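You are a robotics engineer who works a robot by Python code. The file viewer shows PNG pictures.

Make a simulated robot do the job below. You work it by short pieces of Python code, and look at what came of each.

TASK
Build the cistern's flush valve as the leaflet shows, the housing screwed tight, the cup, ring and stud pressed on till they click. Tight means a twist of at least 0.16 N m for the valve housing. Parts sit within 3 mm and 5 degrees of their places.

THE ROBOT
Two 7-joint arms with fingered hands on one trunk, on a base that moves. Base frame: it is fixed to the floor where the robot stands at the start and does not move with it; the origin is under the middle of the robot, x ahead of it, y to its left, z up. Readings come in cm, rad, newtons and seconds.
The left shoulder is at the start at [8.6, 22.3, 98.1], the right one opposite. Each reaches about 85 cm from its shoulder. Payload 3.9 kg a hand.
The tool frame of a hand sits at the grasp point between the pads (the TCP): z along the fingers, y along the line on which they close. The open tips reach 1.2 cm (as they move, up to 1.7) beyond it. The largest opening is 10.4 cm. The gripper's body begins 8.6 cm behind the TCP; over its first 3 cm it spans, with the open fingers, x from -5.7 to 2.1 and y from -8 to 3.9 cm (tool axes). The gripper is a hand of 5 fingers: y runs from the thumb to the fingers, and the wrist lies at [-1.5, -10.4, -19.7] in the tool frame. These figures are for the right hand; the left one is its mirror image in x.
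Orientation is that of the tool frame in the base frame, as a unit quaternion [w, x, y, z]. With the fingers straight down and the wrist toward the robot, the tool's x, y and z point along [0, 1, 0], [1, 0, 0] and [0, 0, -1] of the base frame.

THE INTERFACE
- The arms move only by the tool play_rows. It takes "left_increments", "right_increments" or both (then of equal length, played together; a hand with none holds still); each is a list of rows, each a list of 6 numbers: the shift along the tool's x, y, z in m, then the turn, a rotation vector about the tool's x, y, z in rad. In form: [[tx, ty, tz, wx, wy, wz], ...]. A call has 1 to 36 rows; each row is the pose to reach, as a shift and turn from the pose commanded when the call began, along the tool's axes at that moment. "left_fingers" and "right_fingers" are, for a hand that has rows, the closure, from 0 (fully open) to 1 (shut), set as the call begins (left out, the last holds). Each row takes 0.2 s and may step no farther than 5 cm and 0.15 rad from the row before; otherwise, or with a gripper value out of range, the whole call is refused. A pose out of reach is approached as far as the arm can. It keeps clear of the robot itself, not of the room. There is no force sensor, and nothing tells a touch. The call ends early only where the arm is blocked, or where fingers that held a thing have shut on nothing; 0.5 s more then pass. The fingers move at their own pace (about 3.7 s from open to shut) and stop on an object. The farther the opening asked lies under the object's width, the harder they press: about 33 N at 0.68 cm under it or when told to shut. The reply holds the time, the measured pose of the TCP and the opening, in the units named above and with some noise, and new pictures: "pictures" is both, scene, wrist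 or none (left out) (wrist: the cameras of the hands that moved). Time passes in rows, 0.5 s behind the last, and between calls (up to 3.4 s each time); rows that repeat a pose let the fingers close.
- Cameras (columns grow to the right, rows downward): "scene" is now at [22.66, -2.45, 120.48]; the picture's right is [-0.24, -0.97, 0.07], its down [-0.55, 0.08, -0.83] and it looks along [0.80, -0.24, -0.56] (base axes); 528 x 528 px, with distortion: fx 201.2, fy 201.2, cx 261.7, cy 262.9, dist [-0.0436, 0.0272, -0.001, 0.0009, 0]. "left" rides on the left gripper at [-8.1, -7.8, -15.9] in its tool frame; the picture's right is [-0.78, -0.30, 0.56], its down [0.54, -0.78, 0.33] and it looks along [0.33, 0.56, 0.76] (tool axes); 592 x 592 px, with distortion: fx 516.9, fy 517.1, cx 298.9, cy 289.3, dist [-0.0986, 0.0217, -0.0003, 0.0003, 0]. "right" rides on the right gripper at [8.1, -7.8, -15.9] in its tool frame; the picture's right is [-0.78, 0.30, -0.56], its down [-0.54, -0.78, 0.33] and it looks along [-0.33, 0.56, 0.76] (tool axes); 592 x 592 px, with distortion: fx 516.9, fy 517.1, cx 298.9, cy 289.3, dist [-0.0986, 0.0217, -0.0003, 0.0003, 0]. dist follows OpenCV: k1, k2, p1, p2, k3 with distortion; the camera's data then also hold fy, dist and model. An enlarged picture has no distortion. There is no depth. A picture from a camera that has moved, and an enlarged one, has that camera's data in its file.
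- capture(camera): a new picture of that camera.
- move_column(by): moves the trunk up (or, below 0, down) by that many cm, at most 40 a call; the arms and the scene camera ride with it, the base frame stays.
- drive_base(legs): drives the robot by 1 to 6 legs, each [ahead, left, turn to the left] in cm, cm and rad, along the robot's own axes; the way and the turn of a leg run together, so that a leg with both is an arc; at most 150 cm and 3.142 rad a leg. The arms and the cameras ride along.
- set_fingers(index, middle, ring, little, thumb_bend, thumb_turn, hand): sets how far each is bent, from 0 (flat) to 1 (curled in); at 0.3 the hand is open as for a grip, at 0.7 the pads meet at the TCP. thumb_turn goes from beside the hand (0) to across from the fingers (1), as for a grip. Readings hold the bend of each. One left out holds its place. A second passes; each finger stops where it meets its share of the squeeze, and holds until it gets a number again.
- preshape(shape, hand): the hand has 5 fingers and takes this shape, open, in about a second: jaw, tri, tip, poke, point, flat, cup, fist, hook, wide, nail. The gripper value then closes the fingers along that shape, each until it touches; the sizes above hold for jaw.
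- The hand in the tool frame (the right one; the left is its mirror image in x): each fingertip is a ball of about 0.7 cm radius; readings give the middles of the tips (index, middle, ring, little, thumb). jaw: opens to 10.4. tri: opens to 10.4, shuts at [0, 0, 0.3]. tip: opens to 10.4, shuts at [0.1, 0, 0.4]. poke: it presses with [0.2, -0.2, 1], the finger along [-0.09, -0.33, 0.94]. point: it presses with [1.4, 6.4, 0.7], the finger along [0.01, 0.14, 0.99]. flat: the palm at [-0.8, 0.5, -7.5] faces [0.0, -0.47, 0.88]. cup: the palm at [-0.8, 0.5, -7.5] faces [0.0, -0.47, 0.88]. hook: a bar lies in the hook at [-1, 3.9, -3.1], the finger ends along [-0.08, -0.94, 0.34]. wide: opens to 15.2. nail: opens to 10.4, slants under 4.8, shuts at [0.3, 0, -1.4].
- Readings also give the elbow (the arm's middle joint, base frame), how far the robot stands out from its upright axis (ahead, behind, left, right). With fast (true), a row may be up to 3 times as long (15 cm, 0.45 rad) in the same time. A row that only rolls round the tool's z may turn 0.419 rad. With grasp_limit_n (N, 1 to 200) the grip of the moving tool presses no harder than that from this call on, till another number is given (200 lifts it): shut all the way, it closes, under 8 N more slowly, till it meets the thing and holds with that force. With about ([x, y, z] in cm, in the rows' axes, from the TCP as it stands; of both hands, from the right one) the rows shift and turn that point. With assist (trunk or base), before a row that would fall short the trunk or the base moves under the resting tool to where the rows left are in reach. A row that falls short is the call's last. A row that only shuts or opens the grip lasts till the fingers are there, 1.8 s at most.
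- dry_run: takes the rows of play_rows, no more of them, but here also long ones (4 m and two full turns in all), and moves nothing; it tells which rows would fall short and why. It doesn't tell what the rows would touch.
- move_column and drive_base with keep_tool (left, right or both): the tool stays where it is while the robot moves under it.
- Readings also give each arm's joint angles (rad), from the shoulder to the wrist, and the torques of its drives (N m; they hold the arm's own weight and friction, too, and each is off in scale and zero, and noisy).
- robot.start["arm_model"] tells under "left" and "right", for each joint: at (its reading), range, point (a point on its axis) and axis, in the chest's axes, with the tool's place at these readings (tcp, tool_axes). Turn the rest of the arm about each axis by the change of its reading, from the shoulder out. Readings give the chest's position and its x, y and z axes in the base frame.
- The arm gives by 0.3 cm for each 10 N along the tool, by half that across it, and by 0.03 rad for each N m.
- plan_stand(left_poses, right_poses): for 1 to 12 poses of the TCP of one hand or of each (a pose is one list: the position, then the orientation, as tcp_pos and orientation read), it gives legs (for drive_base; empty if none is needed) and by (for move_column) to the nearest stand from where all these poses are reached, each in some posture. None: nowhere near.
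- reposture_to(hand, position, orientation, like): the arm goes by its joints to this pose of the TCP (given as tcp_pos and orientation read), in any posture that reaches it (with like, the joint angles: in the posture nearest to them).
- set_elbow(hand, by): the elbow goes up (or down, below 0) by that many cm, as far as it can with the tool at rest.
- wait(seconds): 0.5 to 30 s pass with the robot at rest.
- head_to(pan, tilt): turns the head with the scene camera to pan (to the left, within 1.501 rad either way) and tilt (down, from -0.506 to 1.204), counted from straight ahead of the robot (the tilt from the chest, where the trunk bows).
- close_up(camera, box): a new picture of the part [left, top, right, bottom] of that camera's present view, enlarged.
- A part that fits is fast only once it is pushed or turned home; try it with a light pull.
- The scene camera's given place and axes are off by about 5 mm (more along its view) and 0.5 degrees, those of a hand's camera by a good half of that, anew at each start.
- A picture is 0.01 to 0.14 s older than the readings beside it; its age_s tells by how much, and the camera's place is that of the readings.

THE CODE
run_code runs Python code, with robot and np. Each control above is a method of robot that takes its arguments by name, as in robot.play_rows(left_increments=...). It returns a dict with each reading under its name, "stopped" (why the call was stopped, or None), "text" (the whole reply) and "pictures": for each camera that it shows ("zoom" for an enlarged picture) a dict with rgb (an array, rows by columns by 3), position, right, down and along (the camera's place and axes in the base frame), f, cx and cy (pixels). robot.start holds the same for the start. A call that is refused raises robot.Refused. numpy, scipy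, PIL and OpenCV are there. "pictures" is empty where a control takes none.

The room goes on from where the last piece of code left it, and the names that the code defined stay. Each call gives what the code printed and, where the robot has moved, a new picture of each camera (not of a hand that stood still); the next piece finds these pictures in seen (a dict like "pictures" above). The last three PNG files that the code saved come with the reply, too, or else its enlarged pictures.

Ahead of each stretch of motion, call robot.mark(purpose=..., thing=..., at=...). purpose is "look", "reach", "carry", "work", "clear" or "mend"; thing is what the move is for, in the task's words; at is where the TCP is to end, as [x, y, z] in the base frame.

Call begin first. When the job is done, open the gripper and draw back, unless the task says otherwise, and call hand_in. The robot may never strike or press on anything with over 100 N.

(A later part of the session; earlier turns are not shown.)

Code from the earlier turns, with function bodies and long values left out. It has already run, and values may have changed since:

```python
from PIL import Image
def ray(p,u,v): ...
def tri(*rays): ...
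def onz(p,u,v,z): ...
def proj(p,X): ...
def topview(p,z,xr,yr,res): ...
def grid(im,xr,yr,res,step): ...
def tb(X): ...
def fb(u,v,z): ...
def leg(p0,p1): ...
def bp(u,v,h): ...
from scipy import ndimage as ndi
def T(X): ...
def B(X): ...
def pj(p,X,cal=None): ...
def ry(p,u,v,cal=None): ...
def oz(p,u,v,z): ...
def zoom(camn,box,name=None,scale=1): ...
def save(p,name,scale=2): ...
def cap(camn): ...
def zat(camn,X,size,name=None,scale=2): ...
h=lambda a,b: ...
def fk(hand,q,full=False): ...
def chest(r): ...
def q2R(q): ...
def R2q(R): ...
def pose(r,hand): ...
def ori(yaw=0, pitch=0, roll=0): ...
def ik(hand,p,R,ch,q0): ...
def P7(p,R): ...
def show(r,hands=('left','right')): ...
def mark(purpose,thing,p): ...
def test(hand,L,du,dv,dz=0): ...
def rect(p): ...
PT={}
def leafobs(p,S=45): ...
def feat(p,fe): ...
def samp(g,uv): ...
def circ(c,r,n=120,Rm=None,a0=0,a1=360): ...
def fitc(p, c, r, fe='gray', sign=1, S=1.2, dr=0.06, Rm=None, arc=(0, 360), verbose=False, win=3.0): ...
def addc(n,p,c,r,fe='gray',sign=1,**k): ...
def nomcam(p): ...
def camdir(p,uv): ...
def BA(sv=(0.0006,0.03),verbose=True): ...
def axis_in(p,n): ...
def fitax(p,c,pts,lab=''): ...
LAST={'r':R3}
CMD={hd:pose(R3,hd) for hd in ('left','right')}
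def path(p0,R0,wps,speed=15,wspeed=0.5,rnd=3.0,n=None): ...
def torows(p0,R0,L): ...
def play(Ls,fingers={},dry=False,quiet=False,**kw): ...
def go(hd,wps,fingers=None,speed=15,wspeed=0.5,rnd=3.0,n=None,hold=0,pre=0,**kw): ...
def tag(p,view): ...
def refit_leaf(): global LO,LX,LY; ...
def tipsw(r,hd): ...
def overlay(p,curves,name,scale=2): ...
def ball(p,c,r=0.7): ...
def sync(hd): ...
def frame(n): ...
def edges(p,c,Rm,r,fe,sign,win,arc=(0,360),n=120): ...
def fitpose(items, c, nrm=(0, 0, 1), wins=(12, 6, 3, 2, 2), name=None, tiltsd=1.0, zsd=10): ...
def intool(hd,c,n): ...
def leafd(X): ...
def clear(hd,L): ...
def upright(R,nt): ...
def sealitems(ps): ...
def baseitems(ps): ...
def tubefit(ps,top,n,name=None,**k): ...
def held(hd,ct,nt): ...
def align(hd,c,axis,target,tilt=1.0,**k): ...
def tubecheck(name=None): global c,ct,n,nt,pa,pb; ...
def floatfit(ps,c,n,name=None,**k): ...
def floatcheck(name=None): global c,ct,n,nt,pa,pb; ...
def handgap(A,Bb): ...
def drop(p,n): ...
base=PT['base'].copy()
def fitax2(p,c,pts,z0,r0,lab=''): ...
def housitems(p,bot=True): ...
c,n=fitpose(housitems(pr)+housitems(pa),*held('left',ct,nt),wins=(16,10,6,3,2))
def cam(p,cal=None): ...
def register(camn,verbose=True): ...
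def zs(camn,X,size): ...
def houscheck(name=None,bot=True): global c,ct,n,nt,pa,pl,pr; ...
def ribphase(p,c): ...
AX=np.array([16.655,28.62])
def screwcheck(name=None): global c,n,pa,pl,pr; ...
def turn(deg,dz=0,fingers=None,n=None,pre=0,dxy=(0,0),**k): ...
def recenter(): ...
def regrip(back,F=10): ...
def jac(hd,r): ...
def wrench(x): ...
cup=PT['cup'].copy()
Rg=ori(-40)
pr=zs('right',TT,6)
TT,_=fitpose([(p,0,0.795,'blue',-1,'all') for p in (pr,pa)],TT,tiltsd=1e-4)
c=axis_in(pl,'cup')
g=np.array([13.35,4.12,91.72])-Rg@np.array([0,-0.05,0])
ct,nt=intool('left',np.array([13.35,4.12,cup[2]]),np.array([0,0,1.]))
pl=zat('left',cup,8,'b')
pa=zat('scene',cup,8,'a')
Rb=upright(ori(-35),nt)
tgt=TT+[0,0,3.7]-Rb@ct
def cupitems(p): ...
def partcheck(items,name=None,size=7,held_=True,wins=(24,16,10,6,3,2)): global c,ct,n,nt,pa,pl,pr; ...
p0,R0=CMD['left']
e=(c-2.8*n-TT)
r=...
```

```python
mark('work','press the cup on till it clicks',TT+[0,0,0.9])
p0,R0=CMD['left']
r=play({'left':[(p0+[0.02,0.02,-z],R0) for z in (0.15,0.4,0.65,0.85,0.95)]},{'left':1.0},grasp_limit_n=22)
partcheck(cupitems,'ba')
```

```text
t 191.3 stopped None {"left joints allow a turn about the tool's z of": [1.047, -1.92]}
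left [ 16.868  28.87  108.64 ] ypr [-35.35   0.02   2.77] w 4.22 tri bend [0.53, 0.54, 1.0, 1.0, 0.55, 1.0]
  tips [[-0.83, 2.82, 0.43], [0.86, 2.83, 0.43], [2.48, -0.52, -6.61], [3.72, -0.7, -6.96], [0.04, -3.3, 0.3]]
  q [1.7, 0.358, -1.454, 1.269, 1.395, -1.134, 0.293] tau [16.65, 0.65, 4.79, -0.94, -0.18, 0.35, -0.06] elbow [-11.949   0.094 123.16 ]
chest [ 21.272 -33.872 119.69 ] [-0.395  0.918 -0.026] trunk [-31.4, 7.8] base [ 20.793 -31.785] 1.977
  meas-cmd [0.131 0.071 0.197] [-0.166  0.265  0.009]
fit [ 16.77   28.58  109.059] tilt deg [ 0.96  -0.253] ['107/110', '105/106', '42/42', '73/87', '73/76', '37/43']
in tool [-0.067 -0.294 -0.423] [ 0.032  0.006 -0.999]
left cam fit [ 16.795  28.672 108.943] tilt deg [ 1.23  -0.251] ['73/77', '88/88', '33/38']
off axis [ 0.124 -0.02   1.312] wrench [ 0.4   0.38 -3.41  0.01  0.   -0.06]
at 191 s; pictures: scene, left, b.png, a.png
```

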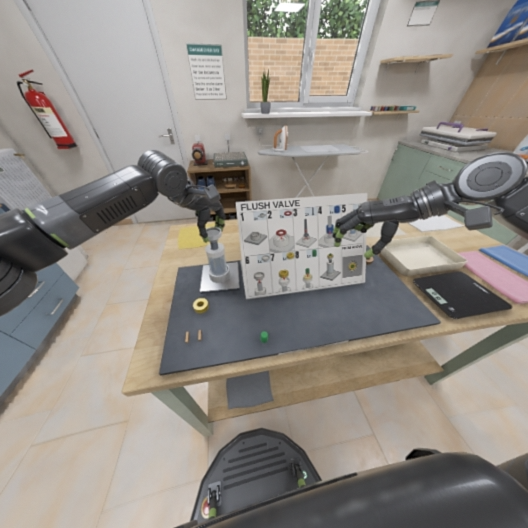

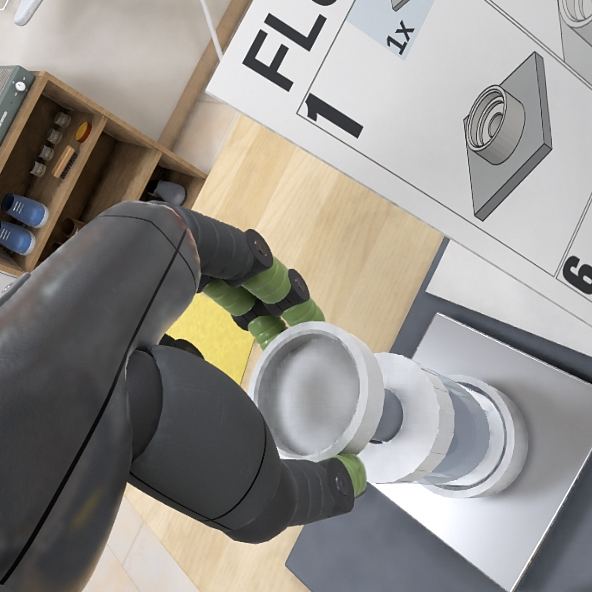

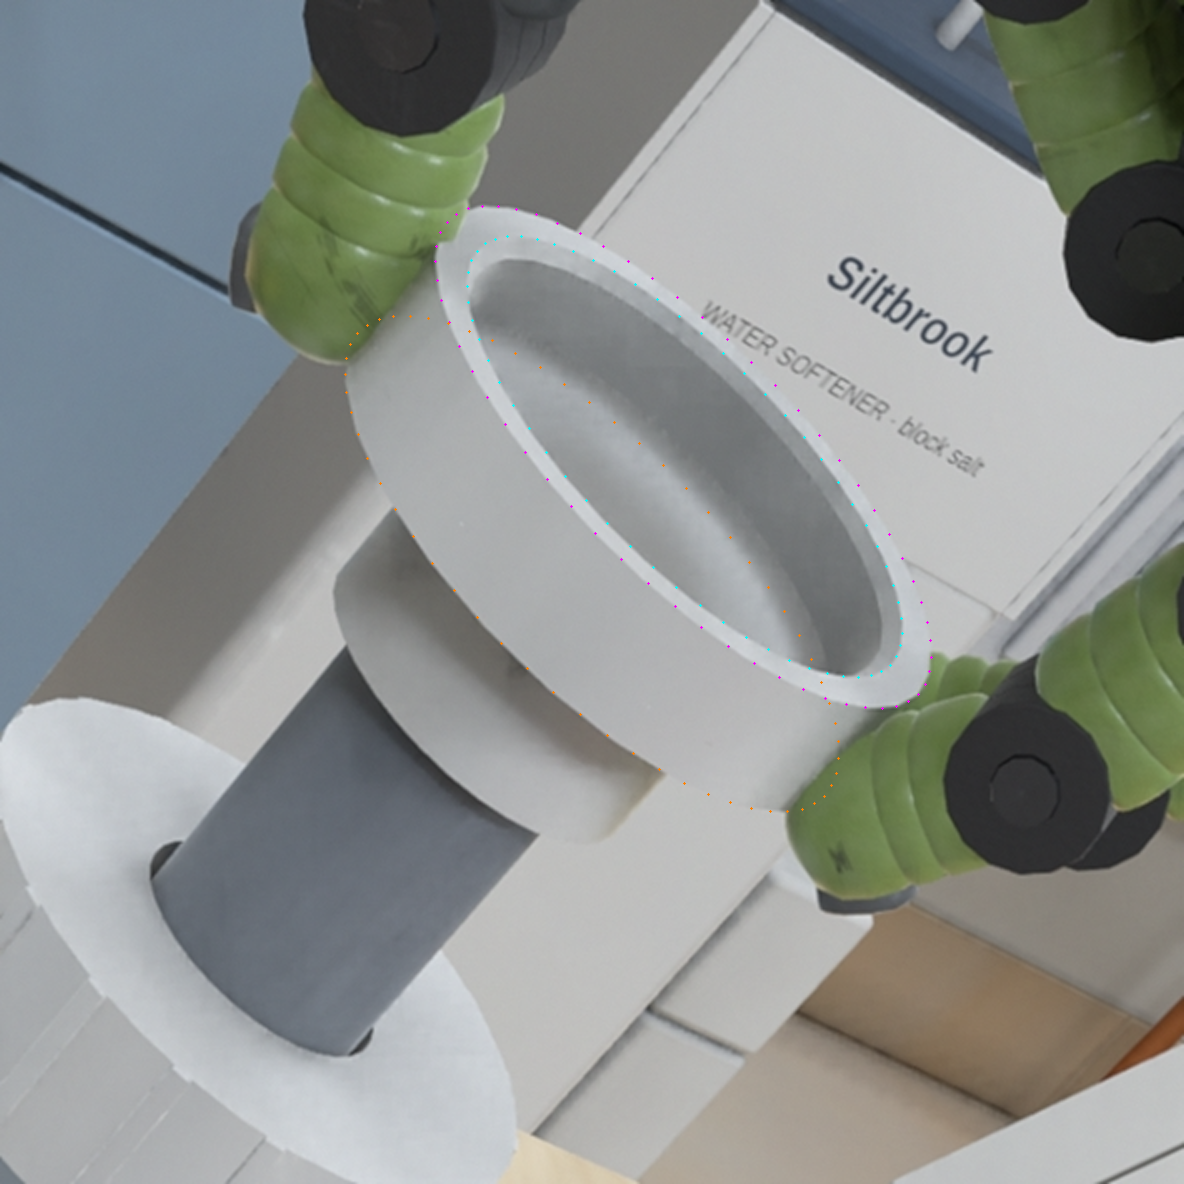

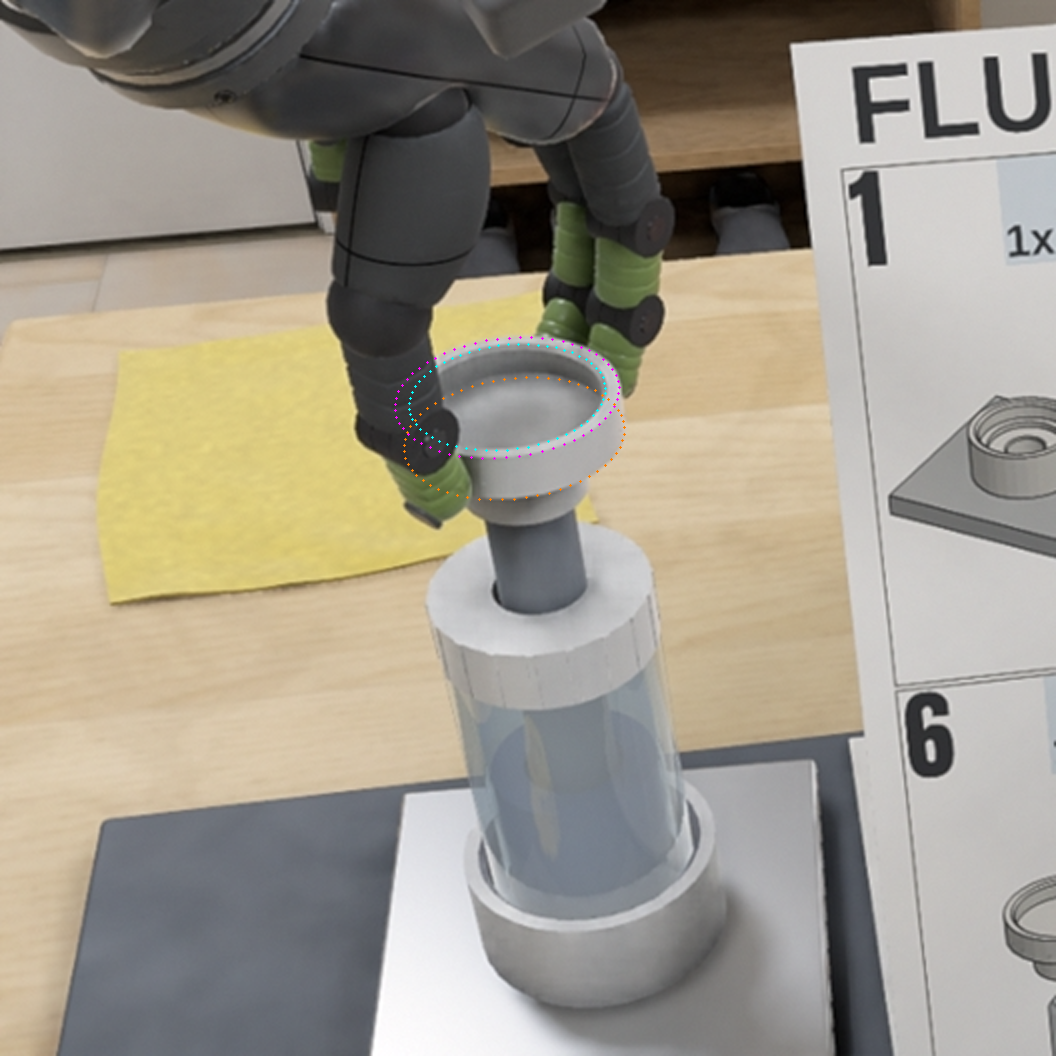

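```python
p0,R0=CMD['left']; PC=(p0.copy(),R0)
r=play({'left':[(p0+[-0.1*z/0.6,0,-z],R0) for z in (0.2,0.45,0.6)]})
partcheck(cupitems,'b')
```

```text
t 192.2 stopped None {"left joints allow a turn about the tool's z of": [1.047, -1.92]}
left [ 16.699  28.852 108.36 ] ypr [-35.25   0.49   2.71] w 4.24 tri bend [0.54, 0.54, 1.0, 1.0, 0.55, 1.0]
  tips [[-0.83, 2.82, 0.43], [0.84, 2.84, 0.42], [2.48, -0.52, -6.61], [3.72, -0.7, -6.96], [0.04, -3.3, 0.3]]
  q [1.693, 0.365, -1.452, 1.276, 1.388, -1.127, 0.295] tau [12.5, 0.59, 1.81, -0.88, 0.09, -0.32, -0.09] elbow [-11.701   0.178 123.01 ]
chest [ 21.172 -34.123 119.64 ] [-0.395  0.918 -0.025] trunk [-31.4, 7.8] base [ 20.793 -31.785] 1.977
  meas-cmd [0.062 0.053 0.517] [ 0.184 -0.057  0.112]
fit [ 16.602  28.634 108.913] tilt deg [-0.003  0.063] ['115/115', '106/107', '41/42', '30/68', '53/80', '33/43']
in tool [-0.02  -0.229 -0.556] [ 0.048  0.009 -0.999]
left cam fit [ 16.682  28.725 108.744] tilt deg [0.204 0.191] ['74/76', '87/88', '34/36']
off axis [-0.044  0.034  1.166] wrench [  0.78   0.55 -10.99  -0.01  -0.02  -0.06]
at 192 s; pictures: scene, b.png
```

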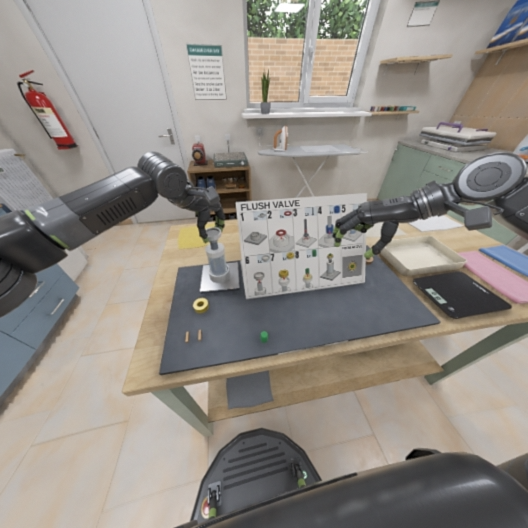

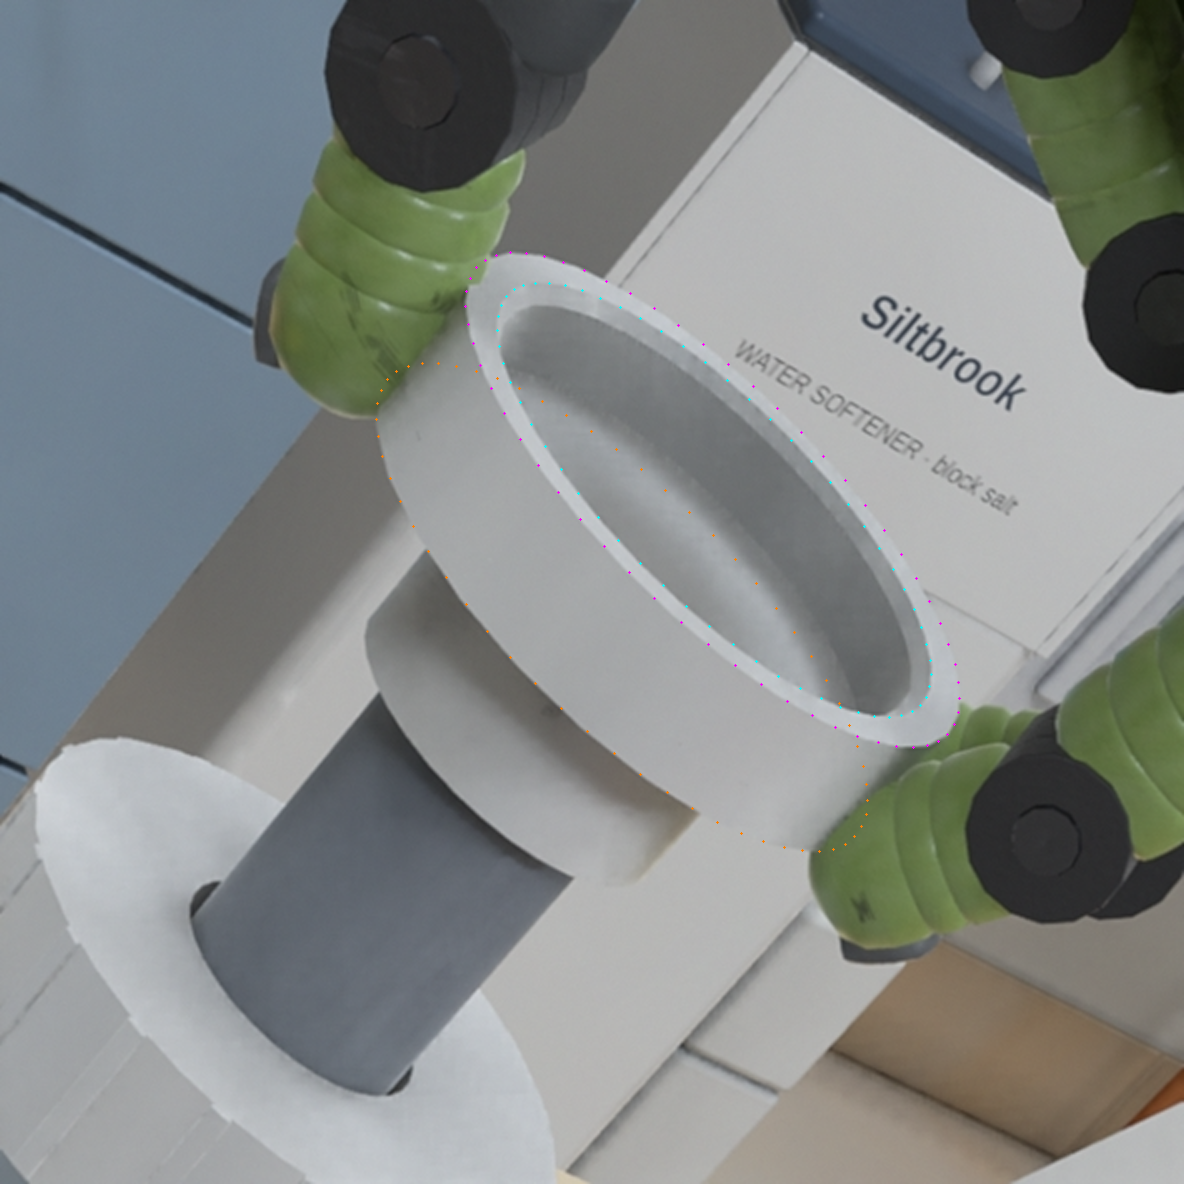

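```python
def floatz():
    out=[]
    for k in ('right','scene'):
        p=zs(k,np.r_[AX,96.5],7); g=ndi.gaussian_filter(feat(p,'red'),1.0); d=cam(p)[0]-base; a=np.degrees(np.arctan2(d[1],d[0]))
        zz=np.arange(96.3,98.3,0.02); sc=[]
        for z in zz:
            s=0
            for a0,a1 in ((a+100,a+145),(a+215,a+260)):
                s+=np.mean(samp(g,pj(p,circ(np.r_[AX,z+0.05],2.29,30,None,a0,a1)))-samp(g,pj(p,circ(np.r_[AX,z-0.05],2.29,30,None,a0,a1))))
            sc.append(s)
        out.append(p); print(k,'float top z %.2f score %.1f'%(zz[np.argmax(sc)],max(sc)))
    return out
f0=floatz()
mark('work','check the cup with a light pull',TT+[0,0,1.3])
p0,R0=CMD['left']
r=play({'left':[(p0+[0,0,z],R0) for z in (0.3,0.7,1.0,1.15)]})
partcheck(cupitems); f1=floatz()
Image.fromarray(np.hstack([f0[0]['rgb'],f1[0]['rgb']])).save('a.png')
```

```text
right float top z 96.96 score 16.5
scene float top z 97.04 score 7.9
t 193.4 stopped None {"left joints allow a turn about the tool's z of": [1.047, -1.92]}
left [ 16.571  28.612 108.9  ] ypr [-35.35   0.03   2.66] w 4.2 tri bend [0.53, 0.54, 1.0, 1.0, 0.55, 1.0]
  tips [[-0.83, 2.82, 0.43], [0.78, 2.8, 0.4], [2.48, -0.52, -6.61], [3.72, -0.7, -6.96], [0.04, -3.3, 0.3]]
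  q [1.7, 0.368, -1.443, 1.278, 1.396, -1.143, 0.291] tau [18.89, 1.78, 6.2, -1.14, -0.38, 0.39, -0.01] elbow [-11.81   0.2  123.1 ]
chest [ 21.209 -33.922 119.63 ] [-0.395  0.918 -0.026] trunk [-31.4, 7.8] base [ 20.793 -31.785] 1.977
  meas-cmd [-0.066 -0.187 -0.093] [-0.221  0.164  0.008]
fit [ 16.435  28.598 109.272] tilt deg [-0.398  0.127] ['113/113', '104/106', '44/44', '41/76', '51/70', '37/42']
in tool [ 0.119 -0.09  -0.367] [ 0.053 -0.002 -0.999]
left cam fit [ 16.535  28.632 109.273] tilt deg [-0.13  -0.074] ['72/76', '83/92', '33/36']
off axis [-0.21  -0.002  1.526] wrench [-1.27 -0.58  0.85  0.02  0.    0.03]
right float top z 97.30 score 13.1
scene float top z 97.36 score 6.3
at 193 s; pictures: scene, left, a.png
```

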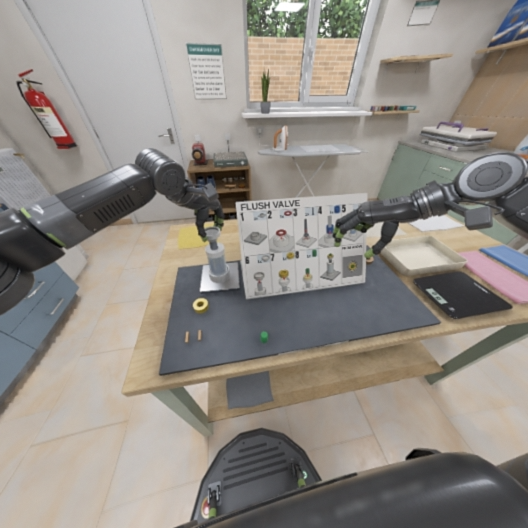

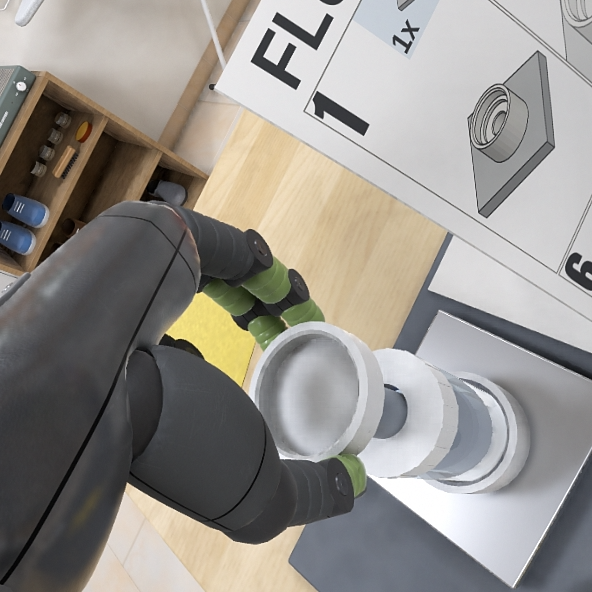

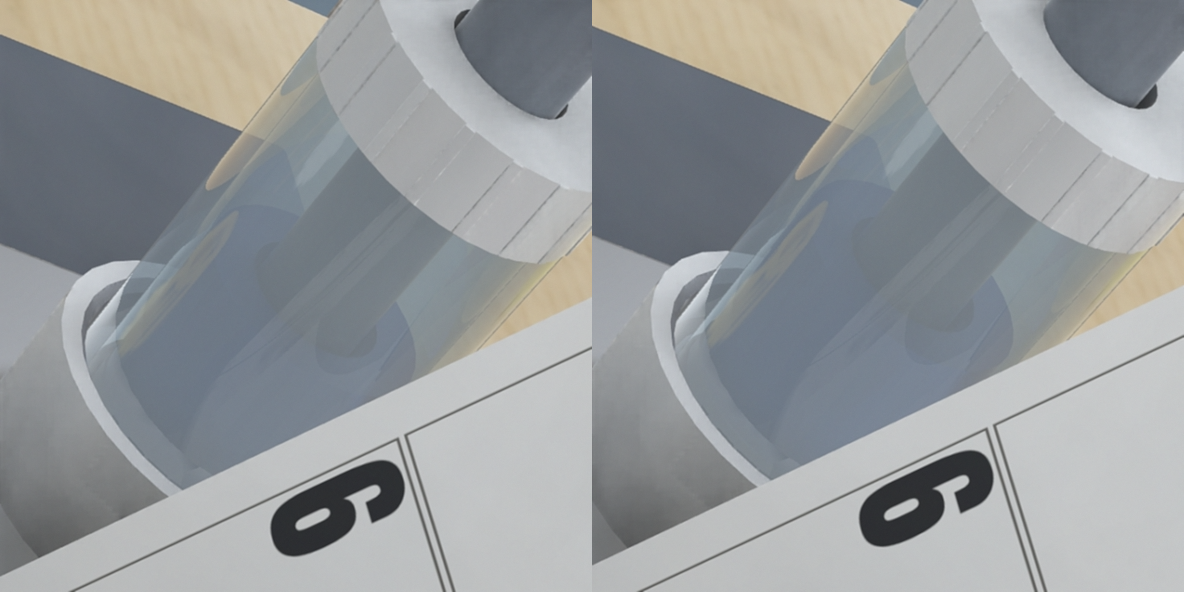

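```python
import inspect
print(CMD['left'][0], pose(LAST['r'],'left')[0])
```

```text
[ 16.637  28.799 108.993] [ 16.571  28.612 108.9  ]
at 193 s; pictures: none, as the robot has not moved
```

```python
show(LAST['r'])
print(CMD['left'])
```

```text
t 193.4 stopped None {"left joints allow a turn about the tool's z of": [1.047, -1.92]}
left [ 16.571  28.612 108.9  ] ypr [-35.35   0.03   2.66] w 4.2 tri bend [0.53, 0.54, 1.0, 1.0, 0.55, 1.0]
  tips [[-0.83, 2.82, 0.43], [0.78, 2.8, 0.4], [2.48, -0.52, -6.61], [3.72, -0.7, -6.96], [0.04, -3.3, 0.3]]
  q [1.7, 0.368, -1.443, 1.278, 1.396, -1.143, 0.291] tau [18.89, 1.78, 6.2, -1.14, -0.38, 0.39, -0.01] elbow [-11.81   0.2  123.1 ]
right [ 49.868   9.888 113.1  ] ypr [59.91 14.97  0.27] w 5.91 tri bend [0.47, 0.46, 0.95, 0.96, 0.48, 1.0]
  tips [[0.83, 3.67, 0.42], [-0.9, 3.66, 0.35], [-2.52, -0.75, -5.51], [-3.57, -0.84, -6.16], [0.03, -3.85, 0.3]]
  q [1.433, 1.443, -1.066, 1.897, 2.142, -1.126, -0.585] tau [7.51, 2.18, 7.03, -0.08, 0.47, 0.65, 0.05] elbow [ 75.549 -23.141 119.64 ]
chest [ 21.209 -33.922 119.63 ] [-0.395  0.918 -0.026] trunk [-31.4, 7.8] base [ 20.793 -31.785] 1.977
(array([ 16.637,  28.799, 108.993]), array([[-0.815,  0.579, -0.035],
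       [ 0.578,  0.815,  0.031],
       [ 0.046,  0.005, -0.999]]))
at 193 s; pictures: none, as the robot has not moved
```

```python
p0,R0=CMD['left']
tgt=p0+np.array([0.12,-0.08,-0.48])
mark('work','cup',tgt)
go('left',[(tgt,None)],n=3,quiet=True)
print(pose(LAST['r'],'left')[0],np.round(wrench(LAST['r']),2))
mark('clear','cup',tgt)
play({'left':[CMD['left']]},{'left':0.34},quiet=True)
print('w',LAST['r']['left_width'],pose(LAST['r'],'left')[0])
ring=np.array(PT['ring'],float)
Rg=ori(-35,0,0)
hov=ring+np.array([0,0,3.0])
wps=[(np.r_[tgt[:2],112.8],None),(np.array([11.6,19.3,112.0]),Rg),(np.r_[ring[:2],104],Rg),(hov,Rg)]
L=path(*CMD['left'],wps,speed=16,rnd=2.0)
clear('left',L); play({'left':L},dry=True)
print(np.round([p for p,R in L],1))
```

```text
[ 16.693  28.649 108.51 ] [ 0.29 -0.2  -3.09  0.04 -0.02 -0.  ]
w 6.97 [ 16.753  28.636 108.39 ]
leaflet clearance (cm,row,sphere) (np.float64(2.9), 1, 0)
15 every row is in reach
left fingertips at the last pose, as now bent (base frame): [[74.7, -7.8, 93.5], [73.0, -7.4, 93.5], [70.3, -11.7, 99.5], [69.1, -11.5, 100.1], [71.9, -15.8, 93.6]]
[[ 16.8  28.7 109. ]
 [ 16.8  28.7 110.2]
 [ 16.6  28.5 112. ]
 [ 15.7  26.8 112.6]
 [ 14.3  24.2 112.4]
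 [ 12.9  21.7 112.2]
 [ 11.7  19.5 111.5]
 [ 11.2  18.5 109. ]
 [ 10.8  17.7 106.2]
 [ 10.5  17.2 103.4]
 [ 10.5  17.1 100.5]
 [ 10.5  17.1  97.7]
 [ 10.5  17.1  95.7]
 [ 10.5  17.1  94.5]
 [ 10.5  17.1  94. ]]
at 196 s; pictures: scene, left
```

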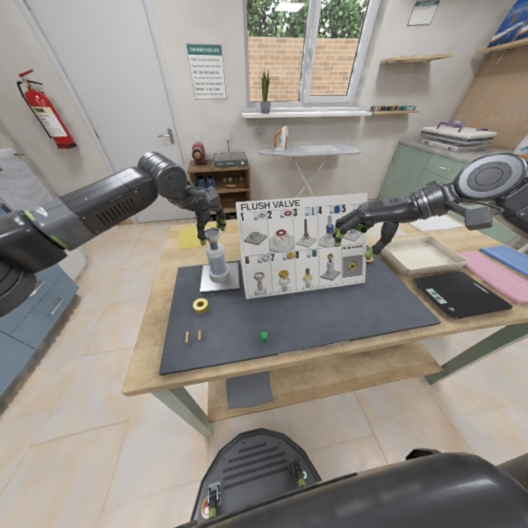

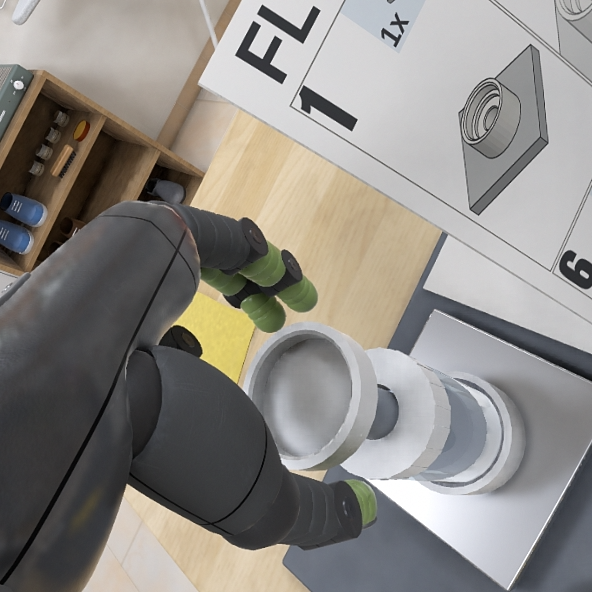

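```python
c=np.array([16.645,28.60,108.91]); n=np.array([0,0,1.])
partcheck(cupitems,name=None,held_=False)
CUP=c.copy(); CUPn=n.copy()
cl,nl=fitpose(cupitems(pl),c,n,zsd=0.003)
floatz()
overlay(pl,[circ(cl-nl*d,2.255,60,frame(nl)) for d in (0.8,)]+[circ(cl,2.37,60,frame(nl))],'a')
zoom('scene',[238,240,326,328],'b',2)
zoom('scene',[285,220,373,308],'c',2)
```

```text
fit [ 16.523  28.588 108.94 ] tilt deg [-0.279  0.073] ['85/88', '106/109', '46/49', '34/54', '70/78', '36/43']
off axis [-0.123 -0.012  1.193] wrench [-0.27  0.58 -0.26 -0.02 -0.04 -0.08]
fit [ 16.56   28.647 108.891] tilt deg [-0.099 -0.007] ['67/68', '78/83', '46/50']
right float top z 96.98 score 17.2
scene float top z 97.02 score 7.4
at 196 s; pictures: a.png, b.png, c.png
```

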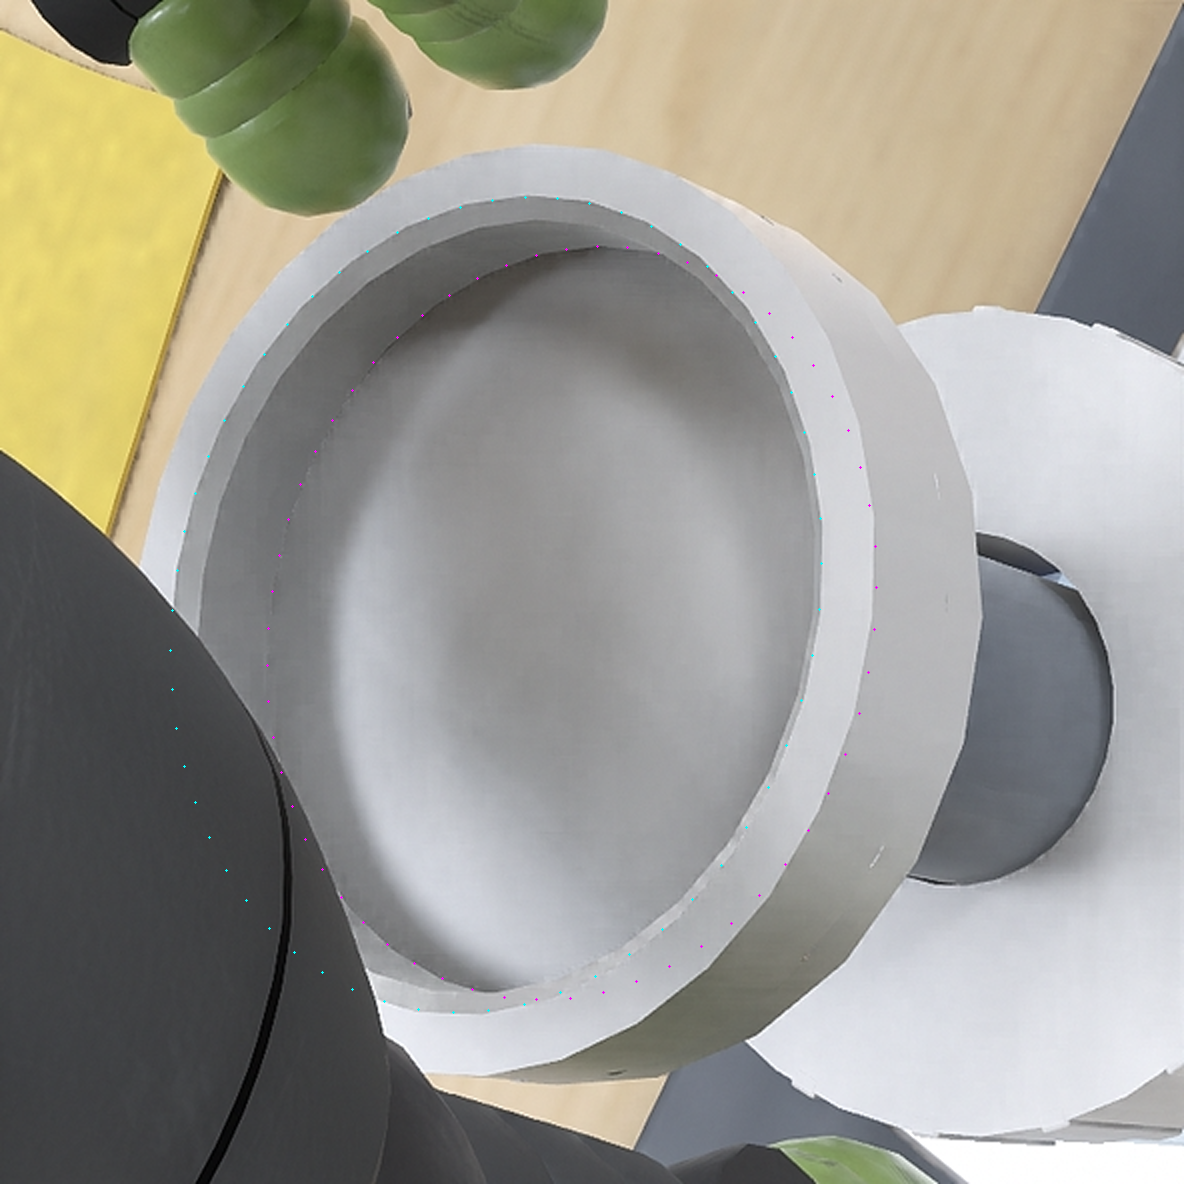

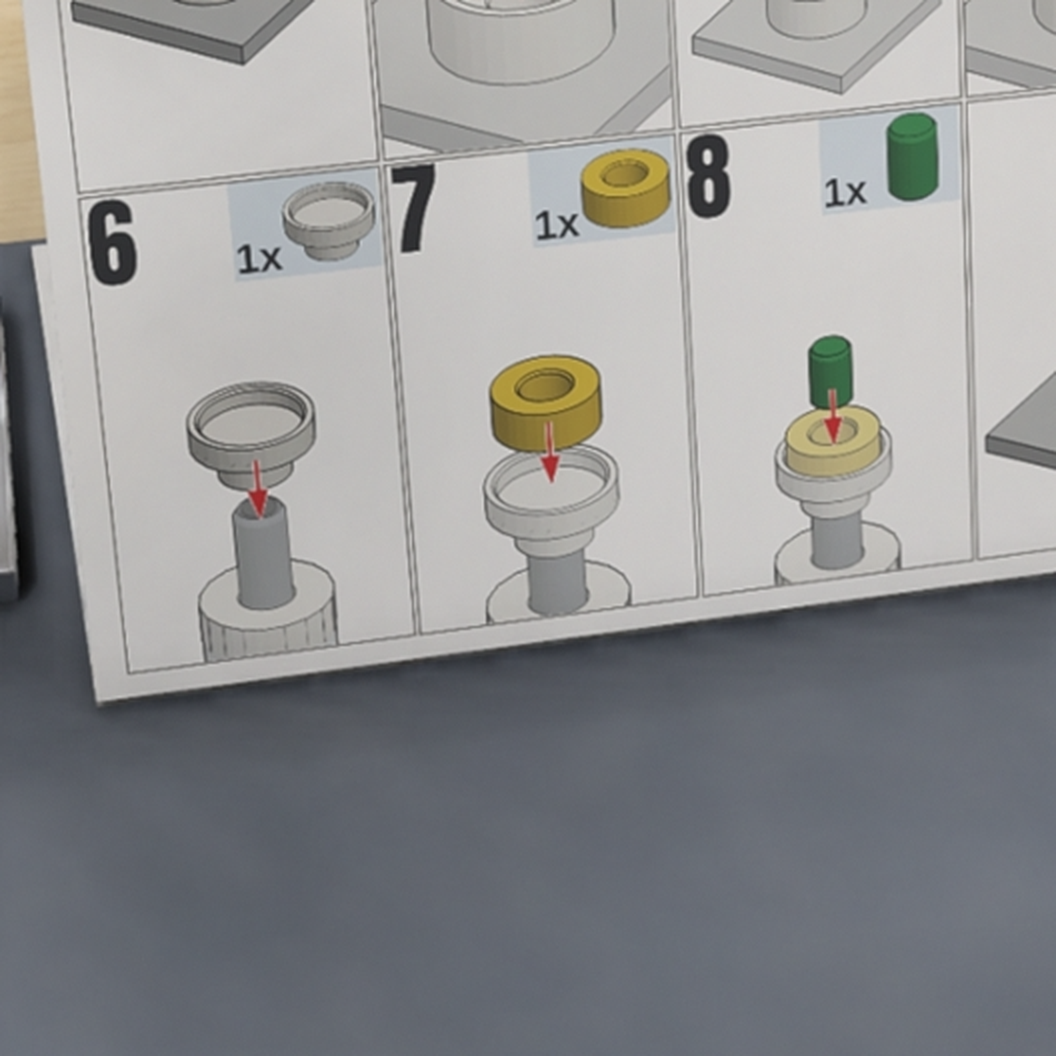

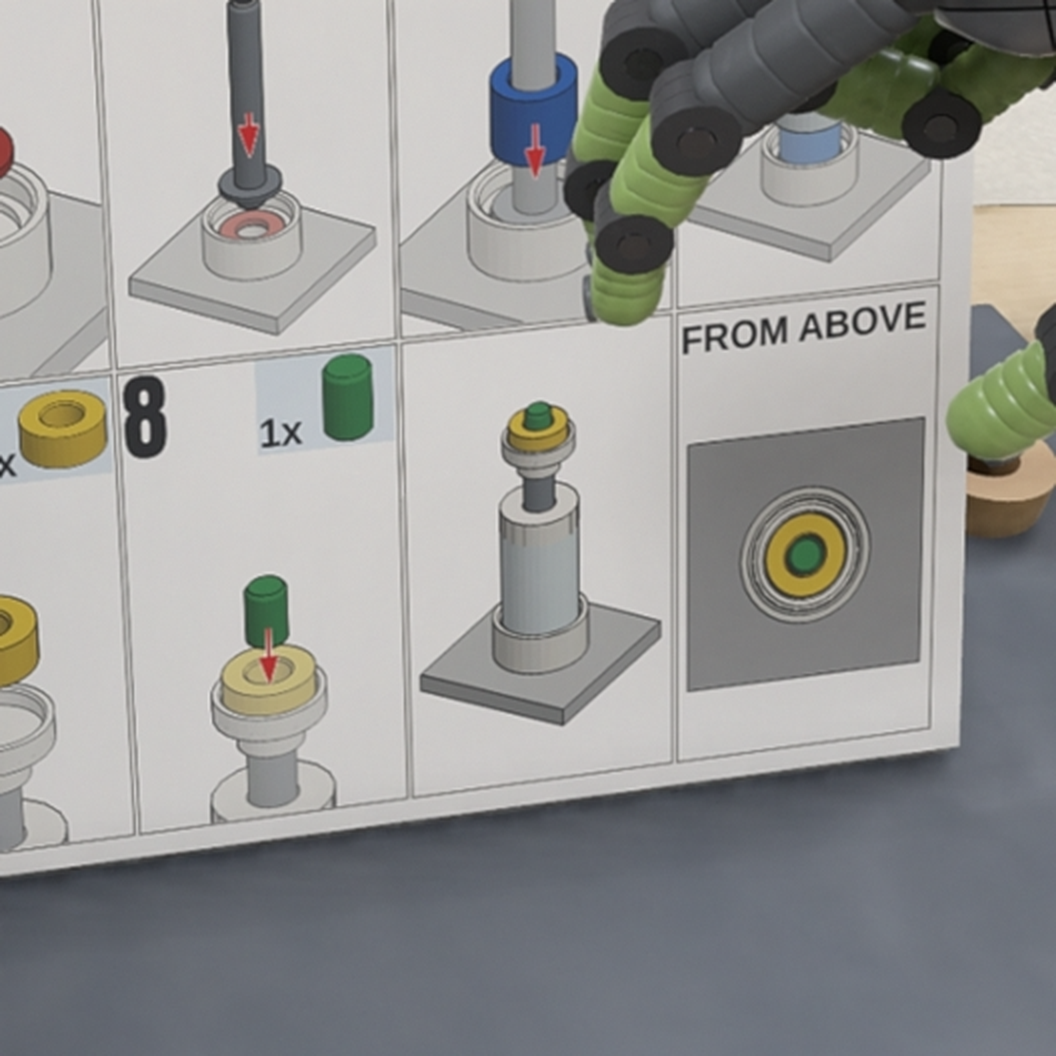

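```python
mark('reach','ring',ring)
play({'left':L},{'left':0.38},quiet=True)
r=LAST['r']; print(pose(r,'left')[0],r['left_width'],r['left_fingertips'],r['stopped'])
def ringitems(p): return [(p,0,2.20,'red',1,'far'),(p,0,2.20,'gray',1,'near'),(p,0,1.17,'gray',0,'all'),(p,-1.8,2.20,'red',1,'near')]
pl=zat('left',ring-[0,0,0.8],6.5); pa=zs('scene',ring-[0,0,0.8],7)
c,n=fitpose(ringitems(pl),ring,(0,0,1),zsd=0.003,tiltsd=1e-4,name='a',wins=(16,10,6,3,2))
c2,n2=fitpose(ringitems(pl)+ringitems(pa),ring,(0,0,1),tiltsd=1e-4,wins=(16,10,6,3,2))
```

```text
[10.545 17.129 94.17 ] 6.51 [[-0.91, 3.94, 0.33], [0.75, 3.86, 0.34], [2.53, -0.7, -5.47], [3.6, -0.83, -6.21], [0.04, -4.03, 0.37]] None
fit [10.308 17.244 90.845] tilt deg [-0.  0.] ['50/50', '50/50', '120/120', '50/50']
fit [10.307 17.252 90.83 ] tilt deg [-0. -0.] ['50/50', '50/50', '119/120', '50/50', '31/50', '30/48', '69/109', '23/45']
at 200 s; pictures: scene, left, a.png
```

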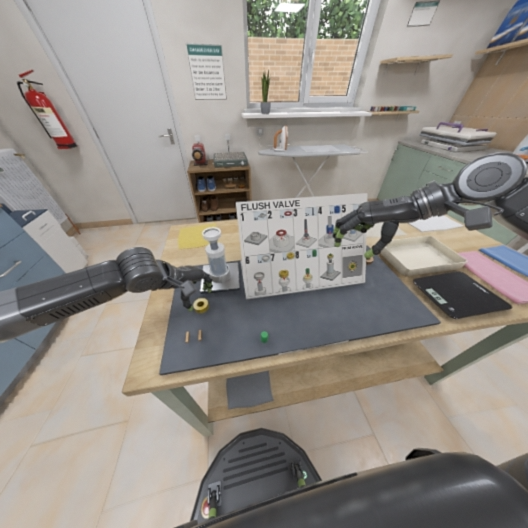

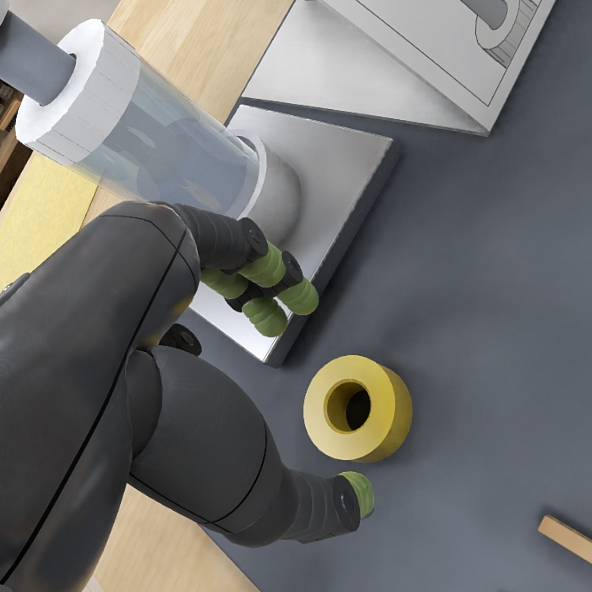

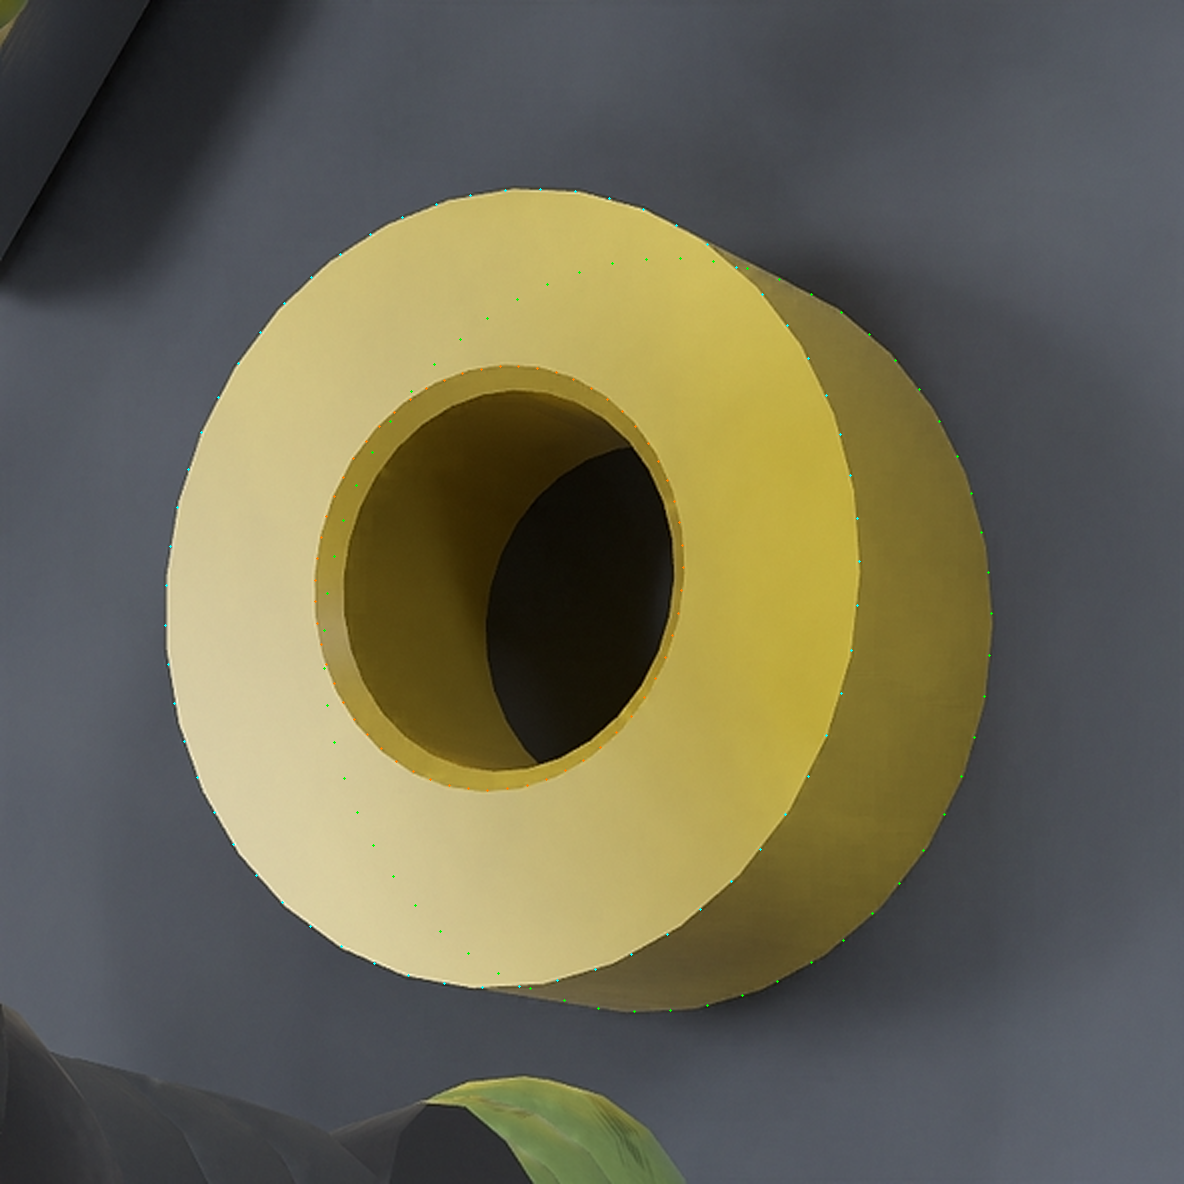

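```python
sync('left')
tg=np.array([10.35,17.28,90.92])
mark('reach','ring',tg)
go('left',[(tg,Rg)],speed=6,quiet=True)
r=LAST['r']; print(pose(r,'left')[0],r['left_width'],r['stopped'])
for i in range(2):
    pl=zat('left',c-[0,0,0.3],9.5)
    c,n=fitpose(ringitems(pl),c,(0,0,1),tiltsd=1e-4,wins=(16,10,6,3,2))
intool('left',c,n)
tp=tipsw(r,'left'); print(tp[[0,1,4]]-c)
def ball(p,X,rad=0.7):
    d=X-cam(p)[0]; d/=np.linalg.norm(d); return circ(X,rad,40,frame(-d))
overlay(pl,[circ(c,2.2,60)]+[ball(pl,tp[k]) for k in (0,1,4)],'a')
pa=zs('scene',c,10); overlay(pa,[circ(c,2.2,60)]+[ball(pa,tp[k]) for k in (0,1,4)],'b')
```

```text
[10.4   17.198 90.66 ] 6.51 None
fit [10.231 17.144 90.886] tilt deg [-0.  0.] ['37/38', '49/50', '75/82', '50/50']
fit [10.231 17.144 90.886] tilt deg [-0.  0.] ['37/38', '49/50', '77/85', '50/50']
in tool [ 0.109 -0.142 -0.226] [-0.    -0.004 -1.   ]
[[ 3.169  2.764 -0.572]
 [ 1.762  3.648 -0.582]
 [-2.169 -3.231 -0.58 ]]
at 201 s; pictures: scene, left, a.png, b.png
```

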